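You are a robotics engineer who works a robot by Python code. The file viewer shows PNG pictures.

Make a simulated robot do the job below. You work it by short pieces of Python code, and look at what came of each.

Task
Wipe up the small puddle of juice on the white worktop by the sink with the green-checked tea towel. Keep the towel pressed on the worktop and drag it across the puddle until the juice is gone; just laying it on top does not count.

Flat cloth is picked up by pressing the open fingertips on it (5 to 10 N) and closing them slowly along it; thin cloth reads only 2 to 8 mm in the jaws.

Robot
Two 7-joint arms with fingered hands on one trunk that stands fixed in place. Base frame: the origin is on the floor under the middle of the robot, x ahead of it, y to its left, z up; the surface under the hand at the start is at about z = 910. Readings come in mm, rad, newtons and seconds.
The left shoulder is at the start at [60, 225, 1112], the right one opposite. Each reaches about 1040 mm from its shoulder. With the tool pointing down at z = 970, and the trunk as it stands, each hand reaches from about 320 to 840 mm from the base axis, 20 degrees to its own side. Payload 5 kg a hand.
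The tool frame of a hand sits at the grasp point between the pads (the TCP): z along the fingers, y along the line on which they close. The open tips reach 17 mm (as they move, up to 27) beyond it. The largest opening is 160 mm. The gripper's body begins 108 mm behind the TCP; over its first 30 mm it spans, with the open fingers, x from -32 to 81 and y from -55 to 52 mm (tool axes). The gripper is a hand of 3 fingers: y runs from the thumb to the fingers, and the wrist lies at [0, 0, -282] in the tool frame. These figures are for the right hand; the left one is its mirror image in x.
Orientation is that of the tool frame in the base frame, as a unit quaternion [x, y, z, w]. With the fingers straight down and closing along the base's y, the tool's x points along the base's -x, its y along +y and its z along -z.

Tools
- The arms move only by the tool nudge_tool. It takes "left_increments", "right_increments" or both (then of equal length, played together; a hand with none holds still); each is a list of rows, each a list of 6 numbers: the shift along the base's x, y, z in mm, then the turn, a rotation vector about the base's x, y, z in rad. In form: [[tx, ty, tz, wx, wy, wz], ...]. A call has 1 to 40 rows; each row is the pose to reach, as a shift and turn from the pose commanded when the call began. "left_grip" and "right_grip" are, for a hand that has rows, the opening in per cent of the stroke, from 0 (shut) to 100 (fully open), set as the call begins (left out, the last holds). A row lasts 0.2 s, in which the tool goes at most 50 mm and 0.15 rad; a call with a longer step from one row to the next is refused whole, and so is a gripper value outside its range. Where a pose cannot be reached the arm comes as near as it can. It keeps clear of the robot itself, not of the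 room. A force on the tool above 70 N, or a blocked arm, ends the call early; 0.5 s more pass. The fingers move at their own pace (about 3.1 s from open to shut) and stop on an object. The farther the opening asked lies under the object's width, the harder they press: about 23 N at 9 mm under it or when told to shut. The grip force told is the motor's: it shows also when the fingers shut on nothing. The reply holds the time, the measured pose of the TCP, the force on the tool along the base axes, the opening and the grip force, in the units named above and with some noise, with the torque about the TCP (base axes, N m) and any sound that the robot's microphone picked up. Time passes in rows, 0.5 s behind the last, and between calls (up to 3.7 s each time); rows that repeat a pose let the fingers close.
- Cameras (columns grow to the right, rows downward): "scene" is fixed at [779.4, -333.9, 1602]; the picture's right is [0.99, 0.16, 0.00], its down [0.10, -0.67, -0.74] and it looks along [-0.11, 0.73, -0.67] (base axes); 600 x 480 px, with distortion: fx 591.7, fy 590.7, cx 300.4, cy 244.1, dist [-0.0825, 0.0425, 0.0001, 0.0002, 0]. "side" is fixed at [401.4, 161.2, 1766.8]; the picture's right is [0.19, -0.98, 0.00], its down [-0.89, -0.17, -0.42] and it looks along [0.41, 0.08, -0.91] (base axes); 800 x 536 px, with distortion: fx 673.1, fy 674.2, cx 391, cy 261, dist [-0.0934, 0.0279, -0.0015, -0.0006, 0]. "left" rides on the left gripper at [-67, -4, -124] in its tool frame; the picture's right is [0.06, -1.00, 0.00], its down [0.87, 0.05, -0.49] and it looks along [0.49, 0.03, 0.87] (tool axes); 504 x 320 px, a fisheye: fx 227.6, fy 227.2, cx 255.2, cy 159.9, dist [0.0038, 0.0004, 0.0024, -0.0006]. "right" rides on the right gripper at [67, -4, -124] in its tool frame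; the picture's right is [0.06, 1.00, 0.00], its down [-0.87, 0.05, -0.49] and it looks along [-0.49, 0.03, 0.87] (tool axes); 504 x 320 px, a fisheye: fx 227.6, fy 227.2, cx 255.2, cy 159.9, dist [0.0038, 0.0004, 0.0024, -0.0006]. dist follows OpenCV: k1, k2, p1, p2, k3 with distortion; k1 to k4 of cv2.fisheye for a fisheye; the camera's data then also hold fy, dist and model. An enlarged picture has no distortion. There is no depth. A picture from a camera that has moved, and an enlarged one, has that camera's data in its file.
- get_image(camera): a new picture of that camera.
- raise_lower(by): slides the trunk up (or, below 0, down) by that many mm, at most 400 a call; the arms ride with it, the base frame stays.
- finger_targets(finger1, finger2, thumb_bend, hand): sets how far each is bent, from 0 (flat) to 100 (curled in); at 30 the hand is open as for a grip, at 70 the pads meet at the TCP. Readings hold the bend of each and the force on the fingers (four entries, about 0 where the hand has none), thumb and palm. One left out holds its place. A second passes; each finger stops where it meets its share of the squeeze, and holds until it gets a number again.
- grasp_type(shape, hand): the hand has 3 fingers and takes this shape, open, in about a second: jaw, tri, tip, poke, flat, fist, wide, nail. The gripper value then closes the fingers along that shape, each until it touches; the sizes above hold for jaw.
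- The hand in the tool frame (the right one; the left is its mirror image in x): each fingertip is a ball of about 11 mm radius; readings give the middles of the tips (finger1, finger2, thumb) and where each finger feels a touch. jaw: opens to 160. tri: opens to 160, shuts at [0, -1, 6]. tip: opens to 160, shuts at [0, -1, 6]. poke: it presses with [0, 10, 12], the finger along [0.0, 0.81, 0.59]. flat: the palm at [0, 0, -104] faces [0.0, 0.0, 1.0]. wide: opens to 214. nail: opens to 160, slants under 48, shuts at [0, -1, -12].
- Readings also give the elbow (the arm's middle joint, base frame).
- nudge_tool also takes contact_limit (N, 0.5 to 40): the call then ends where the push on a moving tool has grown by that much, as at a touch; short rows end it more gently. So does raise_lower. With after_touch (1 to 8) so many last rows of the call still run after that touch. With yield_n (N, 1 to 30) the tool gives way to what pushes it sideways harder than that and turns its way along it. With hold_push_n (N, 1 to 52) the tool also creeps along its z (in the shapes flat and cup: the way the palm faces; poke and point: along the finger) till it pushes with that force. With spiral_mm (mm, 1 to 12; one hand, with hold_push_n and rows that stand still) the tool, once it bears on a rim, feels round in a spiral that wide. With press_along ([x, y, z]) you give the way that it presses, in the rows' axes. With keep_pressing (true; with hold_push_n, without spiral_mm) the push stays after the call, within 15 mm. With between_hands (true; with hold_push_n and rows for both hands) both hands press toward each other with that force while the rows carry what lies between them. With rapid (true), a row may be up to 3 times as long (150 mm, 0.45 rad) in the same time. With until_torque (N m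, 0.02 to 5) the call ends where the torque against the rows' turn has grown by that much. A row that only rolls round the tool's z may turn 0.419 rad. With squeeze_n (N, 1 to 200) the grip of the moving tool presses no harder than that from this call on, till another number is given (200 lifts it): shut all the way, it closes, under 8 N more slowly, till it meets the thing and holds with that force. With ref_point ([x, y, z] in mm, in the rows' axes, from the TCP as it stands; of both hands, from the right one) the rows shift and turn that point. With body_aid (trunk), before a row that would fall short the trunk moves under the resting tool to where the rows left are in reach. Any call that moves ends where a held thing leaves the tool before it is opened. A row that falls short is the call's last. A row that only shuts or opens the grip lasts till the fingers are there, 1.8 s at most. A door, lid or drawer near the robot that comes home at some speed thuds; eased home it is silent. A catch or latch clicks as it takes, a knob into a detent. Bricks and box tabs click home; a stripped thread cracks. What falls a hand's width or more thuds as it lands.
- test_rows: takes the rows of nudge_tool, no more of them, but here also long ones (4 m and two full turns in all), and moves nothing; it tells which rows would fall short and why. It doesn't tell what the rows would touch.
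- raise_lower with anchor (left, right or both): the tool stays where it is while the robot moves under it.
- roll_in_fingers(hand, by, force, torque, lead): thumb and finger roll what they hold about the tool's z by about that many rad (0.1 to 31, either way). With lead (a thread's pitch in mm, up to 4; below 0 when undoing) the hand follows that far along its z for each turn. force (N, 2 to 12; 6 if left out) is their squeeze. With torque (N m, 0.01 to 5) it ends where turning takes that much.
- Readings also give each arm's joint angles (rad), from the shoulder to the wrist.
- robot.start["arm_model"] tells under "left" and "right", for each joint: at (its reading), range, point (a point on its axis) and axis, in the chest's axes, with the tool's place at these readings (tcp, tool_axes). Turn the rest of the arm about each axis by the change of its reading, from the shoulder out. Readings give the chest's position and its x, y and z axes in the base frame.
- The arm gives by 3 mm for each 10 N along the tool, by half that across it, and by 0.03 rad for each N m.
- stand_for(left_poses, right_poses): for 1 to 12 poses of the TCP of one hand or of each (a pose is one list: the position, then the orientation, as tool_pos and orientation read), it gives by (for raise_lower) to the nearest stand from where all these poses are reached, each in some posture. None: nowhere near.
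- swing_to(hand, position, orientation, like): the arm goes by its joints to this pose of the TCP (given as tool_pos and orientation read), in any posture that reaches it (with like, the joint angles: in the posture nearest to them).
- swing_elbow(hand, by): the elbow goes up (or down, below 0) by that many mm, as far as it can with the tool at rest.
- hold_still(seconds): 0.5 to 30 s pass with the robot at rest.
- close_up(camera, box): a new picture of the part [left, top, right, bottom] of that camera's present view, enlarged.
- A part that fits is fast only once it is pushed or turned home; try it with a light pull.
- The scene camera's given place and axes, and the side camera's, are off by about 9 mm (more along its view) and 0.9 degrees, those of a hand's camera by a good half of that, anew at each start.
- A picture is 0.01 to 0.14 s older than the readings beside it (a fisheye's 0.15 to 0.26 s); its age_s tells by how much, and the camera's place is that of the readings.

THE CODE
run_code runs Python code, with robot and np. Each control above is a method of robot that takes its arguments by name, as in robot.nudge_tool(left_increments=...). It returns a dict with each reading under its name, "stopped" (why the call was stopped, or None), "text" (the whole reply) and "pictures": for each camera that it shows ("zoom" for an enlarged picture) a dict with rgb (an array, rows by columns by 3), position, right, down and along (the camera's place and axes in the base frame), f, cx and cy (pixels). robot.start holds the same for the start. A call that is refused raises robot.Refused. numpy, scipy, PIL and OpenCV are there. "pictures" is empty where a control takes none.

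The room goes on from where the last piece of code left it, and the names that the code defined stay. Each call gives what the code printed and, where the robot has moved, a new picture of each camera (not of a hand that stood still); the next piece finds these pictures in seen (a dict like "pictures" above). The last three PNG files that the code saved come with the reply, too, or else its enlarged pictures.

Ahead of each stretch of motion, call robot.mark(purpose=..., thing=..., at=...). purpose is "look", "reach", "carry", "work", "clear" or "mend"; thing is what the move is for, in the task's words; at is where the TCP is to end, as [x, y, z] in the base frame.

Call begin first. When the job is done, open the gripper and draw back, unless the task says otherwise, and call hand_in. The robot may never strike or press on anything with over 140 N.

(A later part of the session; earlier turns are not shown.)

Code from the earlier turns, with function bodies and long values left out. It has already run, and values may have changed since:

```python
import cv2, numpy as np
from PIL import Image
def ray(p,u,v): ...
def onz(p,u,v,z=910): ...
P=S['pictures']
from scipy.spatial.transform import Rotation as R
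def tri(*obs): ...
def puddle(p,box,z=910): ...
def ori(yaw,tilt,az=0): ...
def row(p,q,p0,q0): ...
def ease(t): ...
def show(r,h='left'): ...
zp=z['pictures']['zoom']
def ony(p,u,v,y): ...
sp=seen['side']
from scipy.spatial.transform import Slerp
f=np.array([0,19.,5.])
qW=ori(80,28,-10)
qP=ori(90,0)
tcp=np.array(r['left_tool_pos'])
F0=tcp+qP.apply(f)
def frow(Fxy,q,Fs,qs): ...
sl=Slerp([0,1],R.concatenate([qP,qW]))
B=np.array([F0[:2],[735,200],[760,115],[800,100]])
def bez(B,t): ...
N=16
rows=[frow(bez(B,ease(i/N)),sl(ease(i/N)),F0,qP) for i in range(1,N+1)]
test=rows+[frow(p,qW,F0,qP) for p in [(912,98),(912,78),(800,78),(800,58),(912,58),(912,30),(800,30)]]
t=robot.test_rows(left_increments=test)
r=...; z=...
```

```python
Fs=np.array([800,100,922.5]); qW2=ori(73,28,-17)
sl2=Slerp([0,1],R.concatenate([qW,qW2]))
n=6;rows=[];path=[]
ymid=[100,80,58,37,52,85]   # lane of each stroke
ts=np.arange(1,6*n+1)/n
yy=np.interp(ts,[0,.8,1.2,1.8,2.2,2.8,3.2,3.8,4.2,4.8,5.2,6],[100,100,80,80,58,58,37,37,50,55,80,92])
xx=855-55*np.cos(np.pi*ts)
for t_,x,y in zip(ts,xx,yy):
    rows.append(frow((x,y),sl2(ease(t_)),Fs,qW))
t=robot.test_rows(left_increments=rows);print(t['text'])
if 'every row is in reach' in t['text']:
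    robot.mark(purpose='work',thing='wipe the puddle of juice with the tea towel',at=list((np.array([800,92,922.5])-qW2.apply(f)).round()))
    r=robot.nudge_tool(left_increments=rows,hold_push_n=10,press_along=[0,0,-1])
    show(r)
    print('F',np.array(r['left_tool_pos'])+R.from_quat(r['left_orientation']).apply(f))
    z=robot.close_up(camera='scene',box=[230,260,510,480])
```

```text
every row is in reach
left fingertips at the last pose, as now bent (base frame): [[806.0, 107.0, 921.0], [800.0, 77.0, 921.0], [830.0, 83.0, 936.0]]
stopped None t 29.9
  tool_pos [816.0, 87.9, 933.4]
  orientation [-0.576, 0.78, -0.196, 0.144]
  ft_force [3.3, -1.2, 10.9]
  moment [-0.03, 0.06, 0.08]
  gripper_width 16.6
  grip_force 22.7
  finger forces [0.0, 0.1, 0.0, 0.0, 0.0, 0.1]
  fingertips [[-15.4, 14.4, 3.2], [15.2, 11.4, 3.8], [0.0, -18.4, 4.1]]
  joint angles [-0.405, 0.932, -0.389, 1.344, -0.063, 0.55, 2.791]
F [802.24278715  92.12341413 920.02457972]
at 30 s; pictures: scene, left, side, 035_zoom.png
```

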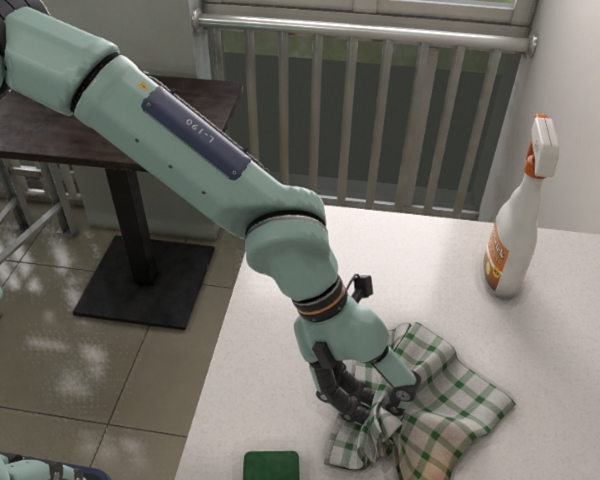

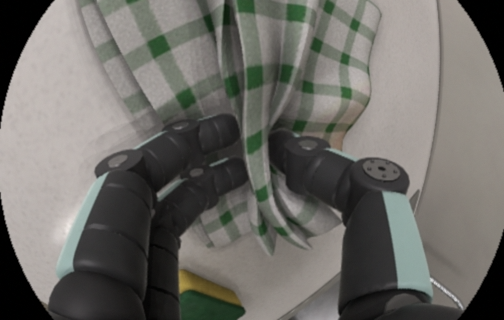

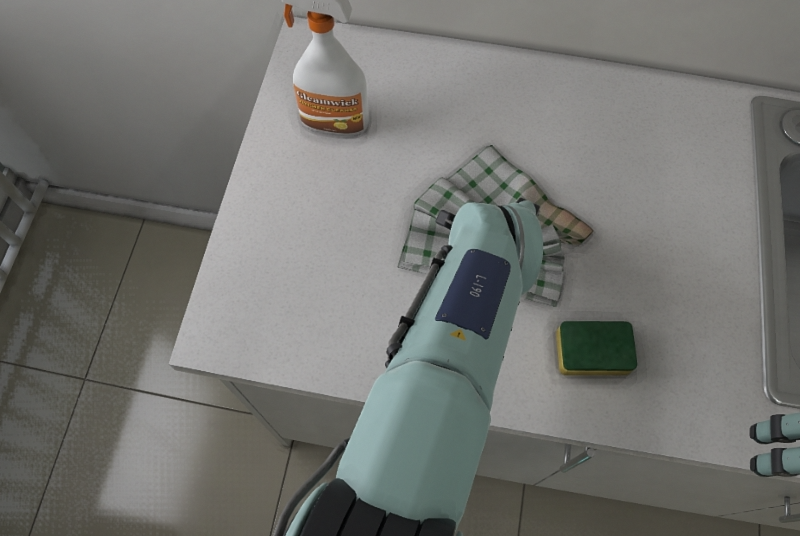

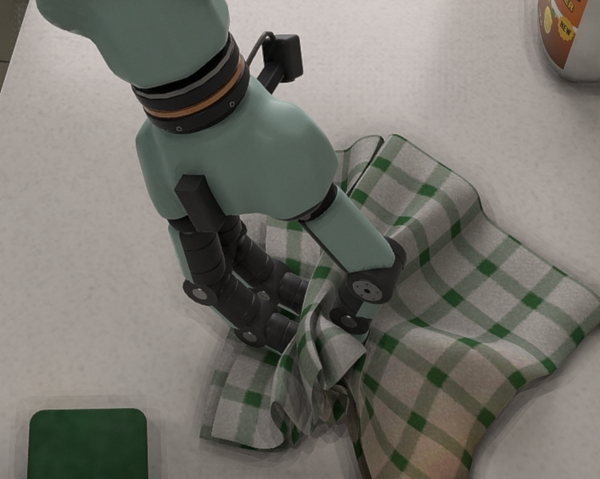

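```python
Fs=np.array([800,92,921.]); qE=ori(88,0)
sl3=Slerp([0,1],R.concatenate([qW2,qE]))
B=np.array([Fs[:2],[770,130],[730,220],[722,292]])
N=16
rows=[frow(bez(B,ease(i/N)),sl3(ease(i/N)),Fs,qW2) for i in range(1,N+1)]
for i,rw in enumerate(rows): rw[2]+=3*ease((i+1)/N)
t=robot.test_rows(left_increments=rows);print(t['text'])
if 'every row is in reach' in t['text']:
    robot.mark(purpose='carry',thing='green-checked tea towel back to its place',at=[741,291,930])
    r=robot.nudge_tool(left_increments=rows,hold_push_n=6,press_along=[0,0,-1])
    show(r)
    z=robot.close_up(camera='scene',box=[330,360,490,480])
    z2=robot.close_up(camera='side',box=[420,140,640,330])
```

```text
every row is in reach
left fingertips at the last pose, as now bent (base frame): [[727.0, 308.0, 918.0], [729.0, 277.0, 917.0], [759.0, 291.0, 917.0]]
stopped None t 33.7
  tool_pos [742.4, 287.6, 932.5]
  orientation [-0.694, 0.72, -0.005, 0.0]
  ft_force [0.7, -2.4, 6.7]
  moment [-0.07, -0.09, -0.07]
  gripper_width 15.0
  grip_force 22.8
  finger forces [0.1, 0.0, 0.0, 0.0, 0.0, 0.0]
  fingertips [[-15.0, 18.0, 5.6], [15.0, 14.9, 4.9], [-0.1, -16.1, 4.0]]
  joint angles [-0.22, 0.965, -0.565, 1.059, -0.257, 1.361, 2.552]
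at 34 s; pictures: scene, left, side, 039_zoom.png, 040_zoom.png
```

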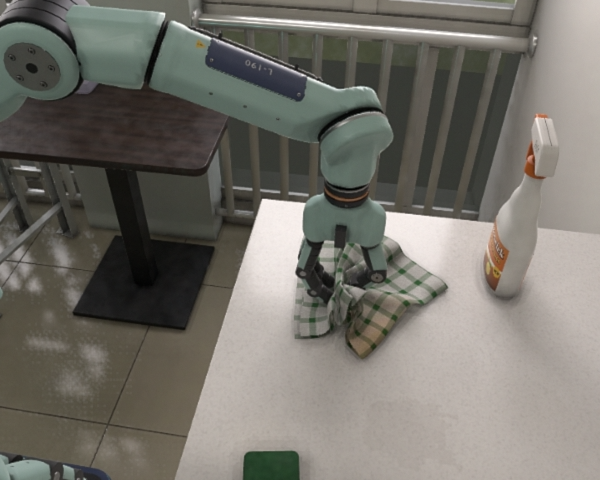

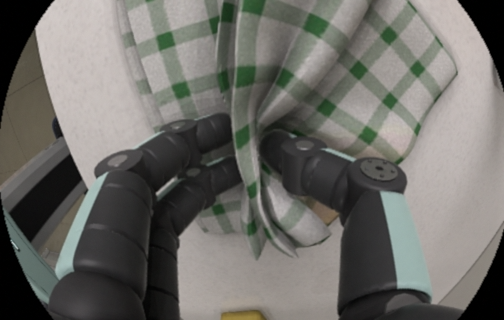

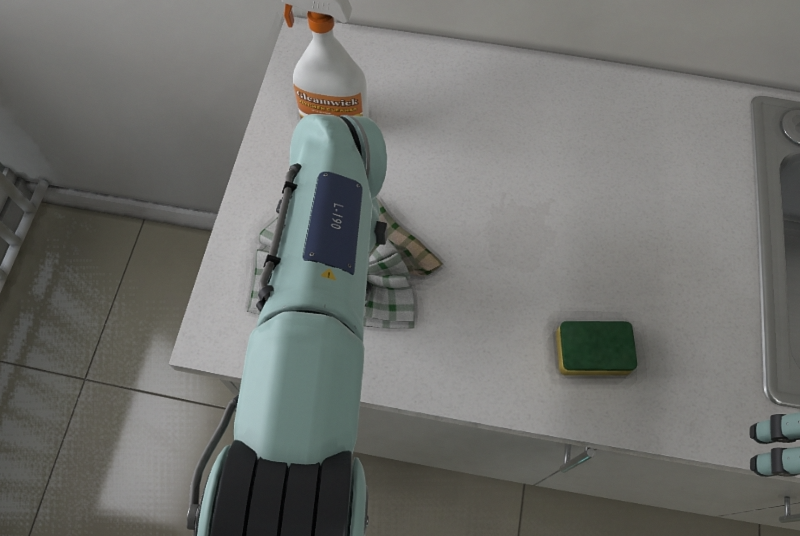

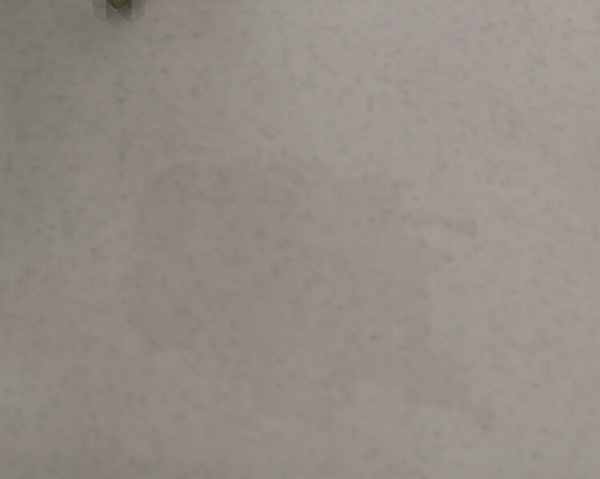

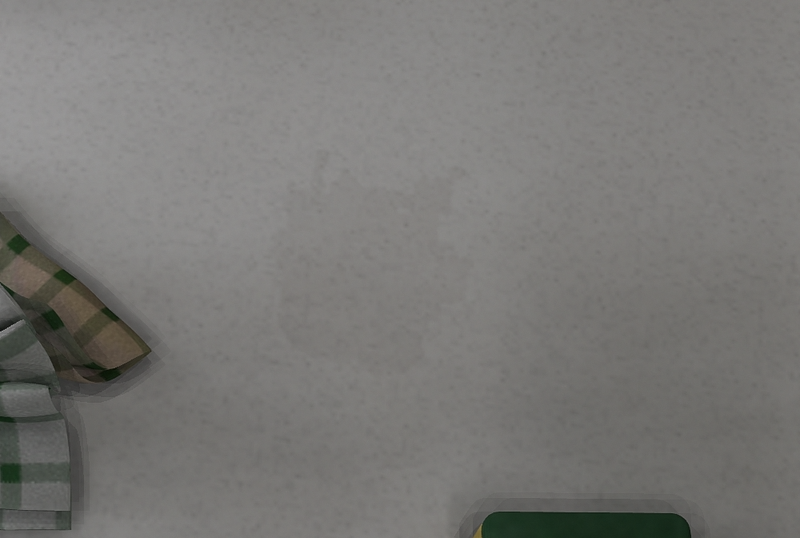

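```python
def avg(cam,box,n=6):
    ims=[robot.close_up(camera=cam,box=box)['pictures']['zoom'] for _ in range(n)]
    return np.mean([i['rgb'].astype(float) for i in ims],0),ims[0]
A,pa=avg('side',[420,140,640,330]);Bv,pb=avg('scene',[330,360,490,480])
def enh(A,name):
    g=cv2.GaussianBlur(A,(0,0),4)
    lum=g.mean(2);ch=(g[...,0]-g[...,2])/lum
    bg=cv2.GaussianBlur(lum,(0,0),80)
    l=np.clip(128+(lum/bg-1)*1500,0,255);c=np.clip(128+(ch-np.median(ch))*3000,0,255)
    Image.fromarray(np.hstack([l,c]).astype(np.uint8)).save(name)
enh(A,'side_enh.png');enh(Bv,'scene_enh.png')
def m(A,u,v,s=20): return A[v-s:v+s,u-s:u+s].mean((0,1)).round(1)
print('side in',m(A,360,270),m(A,330,320),m(A,380,215),'out',m(A,240,270),m(A,510,270),m(A,380,140),m(A,360,410))
print('scene in',m(Bv,280,270),m(Bv,190,250),m(Bv,390,290),'out',m(Bv,90,270),m(Bv,480,300),m(Bv,280,110),m(Bv,200,420))
print('puddle',P['side']['rgb'][228:244,512:528].mean((0,1)))
```

```text
side in [128.1 126.3 124. ] [125.2 123.2 120.6] [132.3 130.4 128.3] out [132.9 131.6 130.2] [127.3 125.8 123.6] [138.3 137.1 135.8] [123.8 122.3 119.9]
scene in [144.9 137.6 131.2] [142.6 135.2 128.4] [150.9 143.3 137. ] out [142.9 136.  129.4] [158.1 150.9 145.1] [152.9 146.  140.4] [145.2 138.2 131.7]
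puddle [114.63671875  88.9609375   64.83984375]
at 34 s; pictures: side_enh.png, scene_enh.png
```

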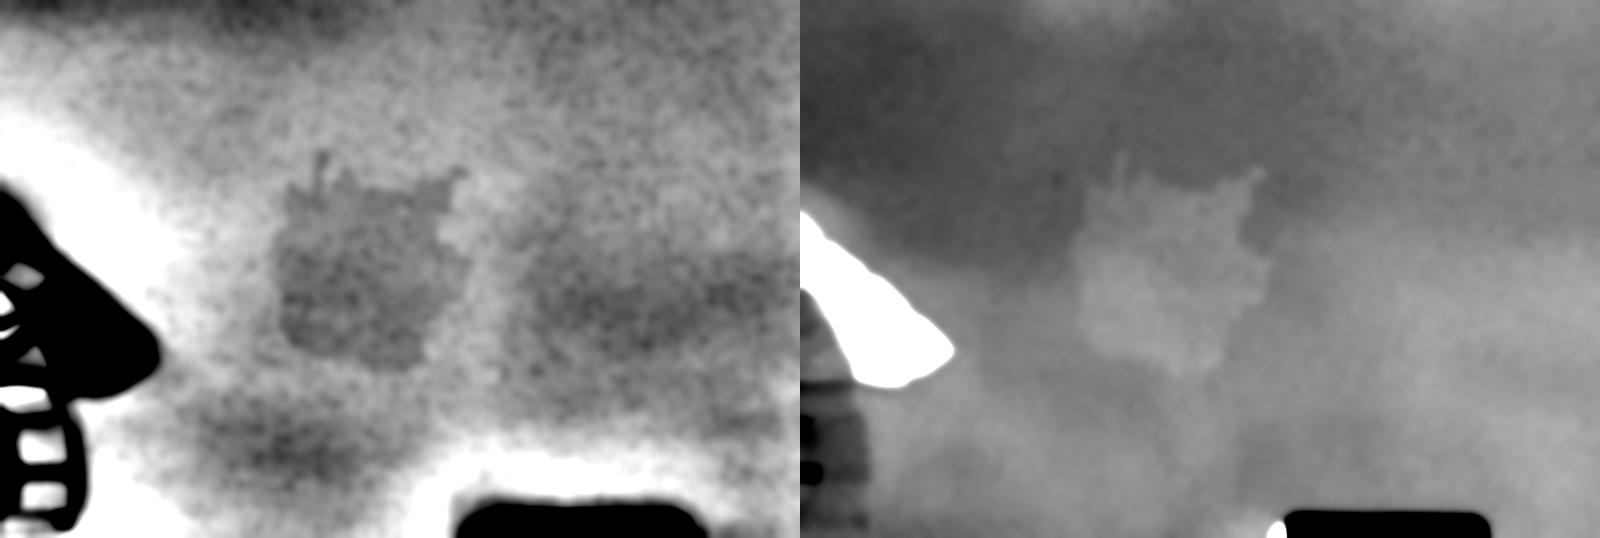

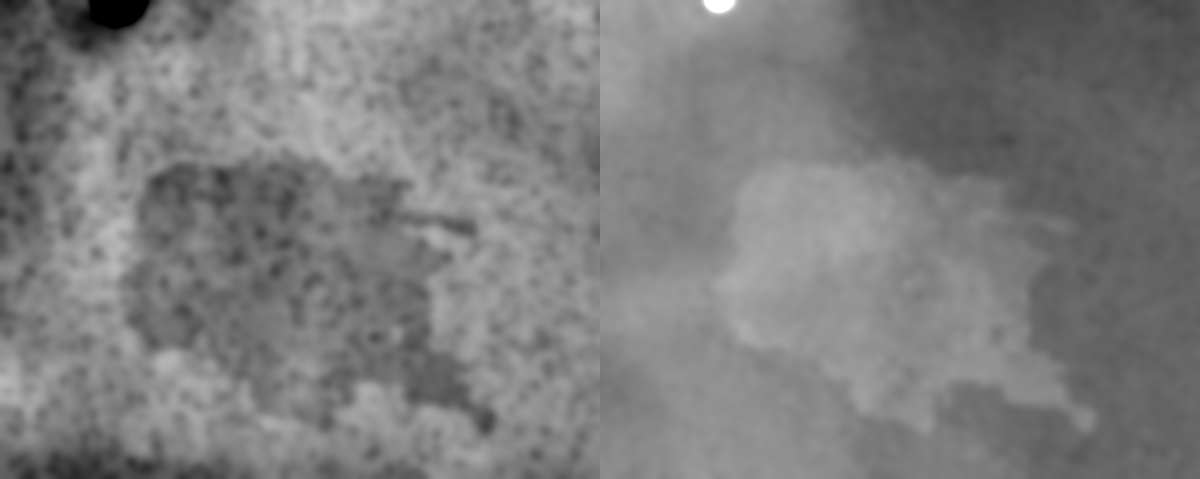

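```python
zs=[2,4,6,8,11,16,26,42,64,90,116,140,160,175,185,190]
rows=[]
for i,zv in enumerate(zs):
    s=ease((i-6)/9)
    rows.append([-110*s,40*s,zv,0,0,0])
t=robot.test_rows(left_increments=rows);print(t['text'].split('\n')[0])
robot.mark(purpose='clear',thing='green-checked tea towel',at=[632,328,1122])
r=robot.nudge_tool(left_increments=rows,left_grip=100)
show(r)
A,pa=avg('side',[330,60,730,400],4);enh(A,'side_enh2.png')
Image.fromarray(A.astype(np.uint8)).save('side_avg.png')
z=robot.close_up(camera='scene',box=[200,180,560,480]);Image.fromarray(z['pictures']['zoom']['rgb']).save('scene_z.png')
```

```text
every row is in reach
stopped None t 37.3
  tool_pos [632.2, 332.1, 1117.0]
  orientation [-0.694, 0.72, 0.0, 0.0]
  ft_force [-0.4, 0.5, -0.3]
  moment [0.02, -0.03, -0.02]
  gripper_width 159.7
  grip_force 0.0
  finger forces [0.1, 0.1, 0.1, 0.1, 0.0, 0.0]
  fingertips [[-15.9, 91.2, 6.1], [14.8, 91.4, 5.5], [-0.1, -92.8, 4.7]]
  joint angles [-0.426, 0.553, -0.702, 1.297, -0.473, 1.595, 2.447]
at 37 s; pictures: scene, left, side, side_enh2.png, side_avg.png, scene_z.png
```

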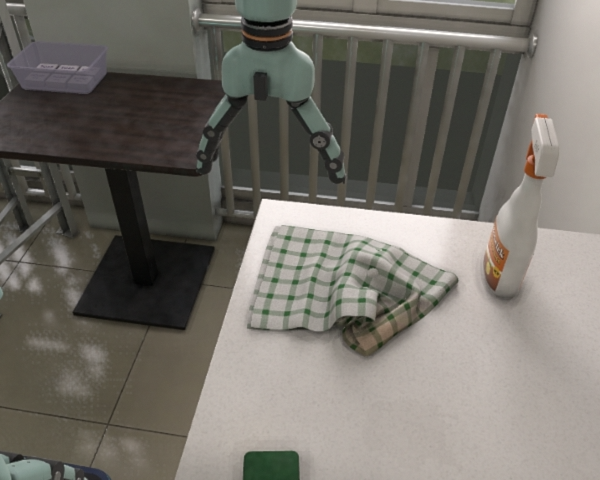

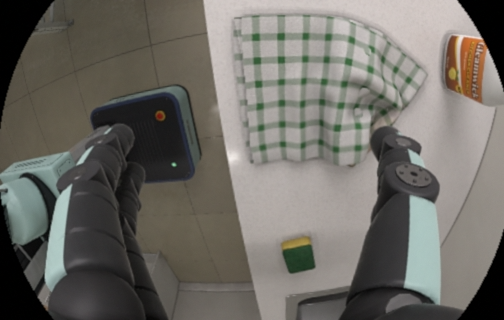

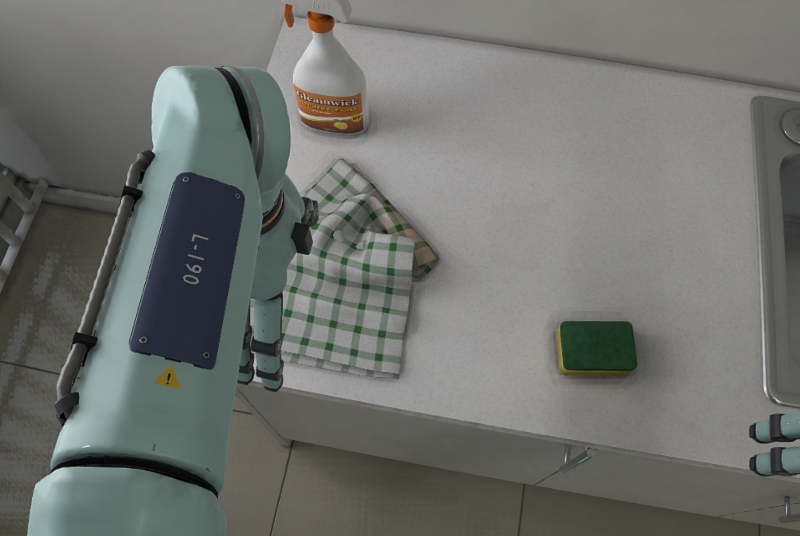

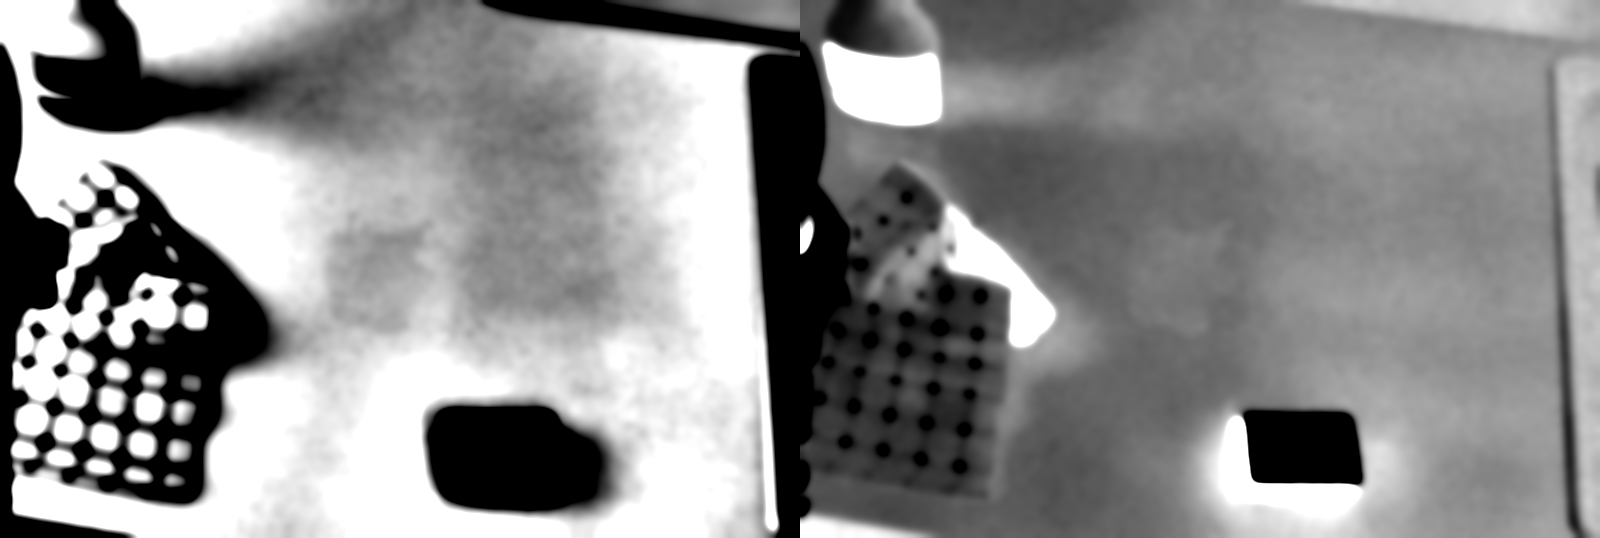

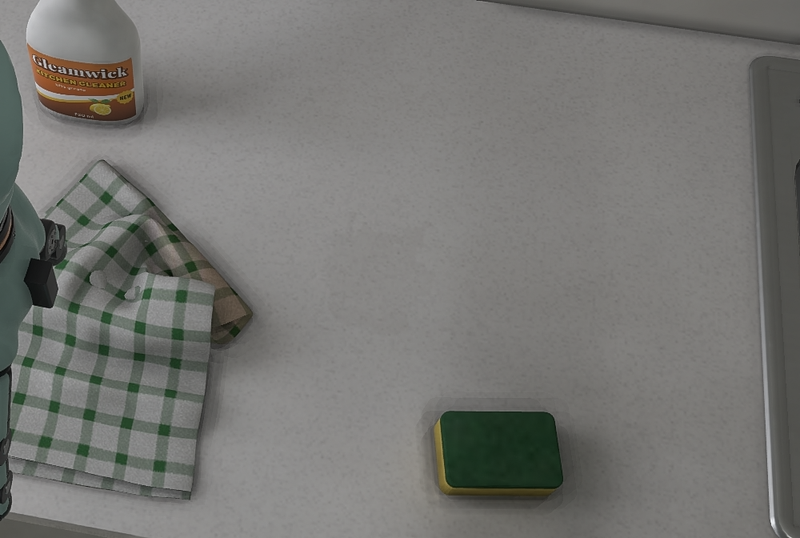

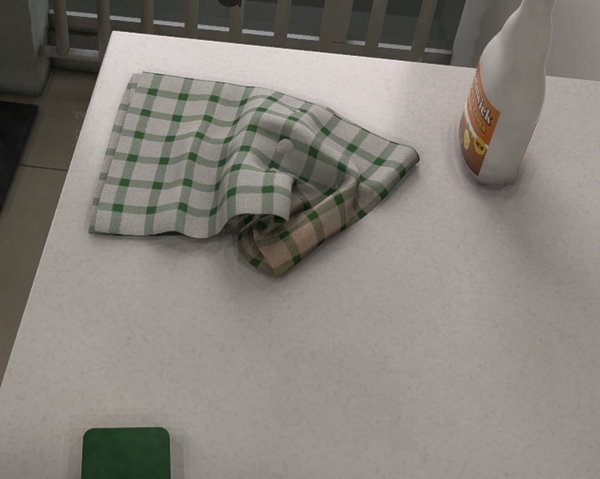

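Request:
hand_in()

```text
Handed in.
```

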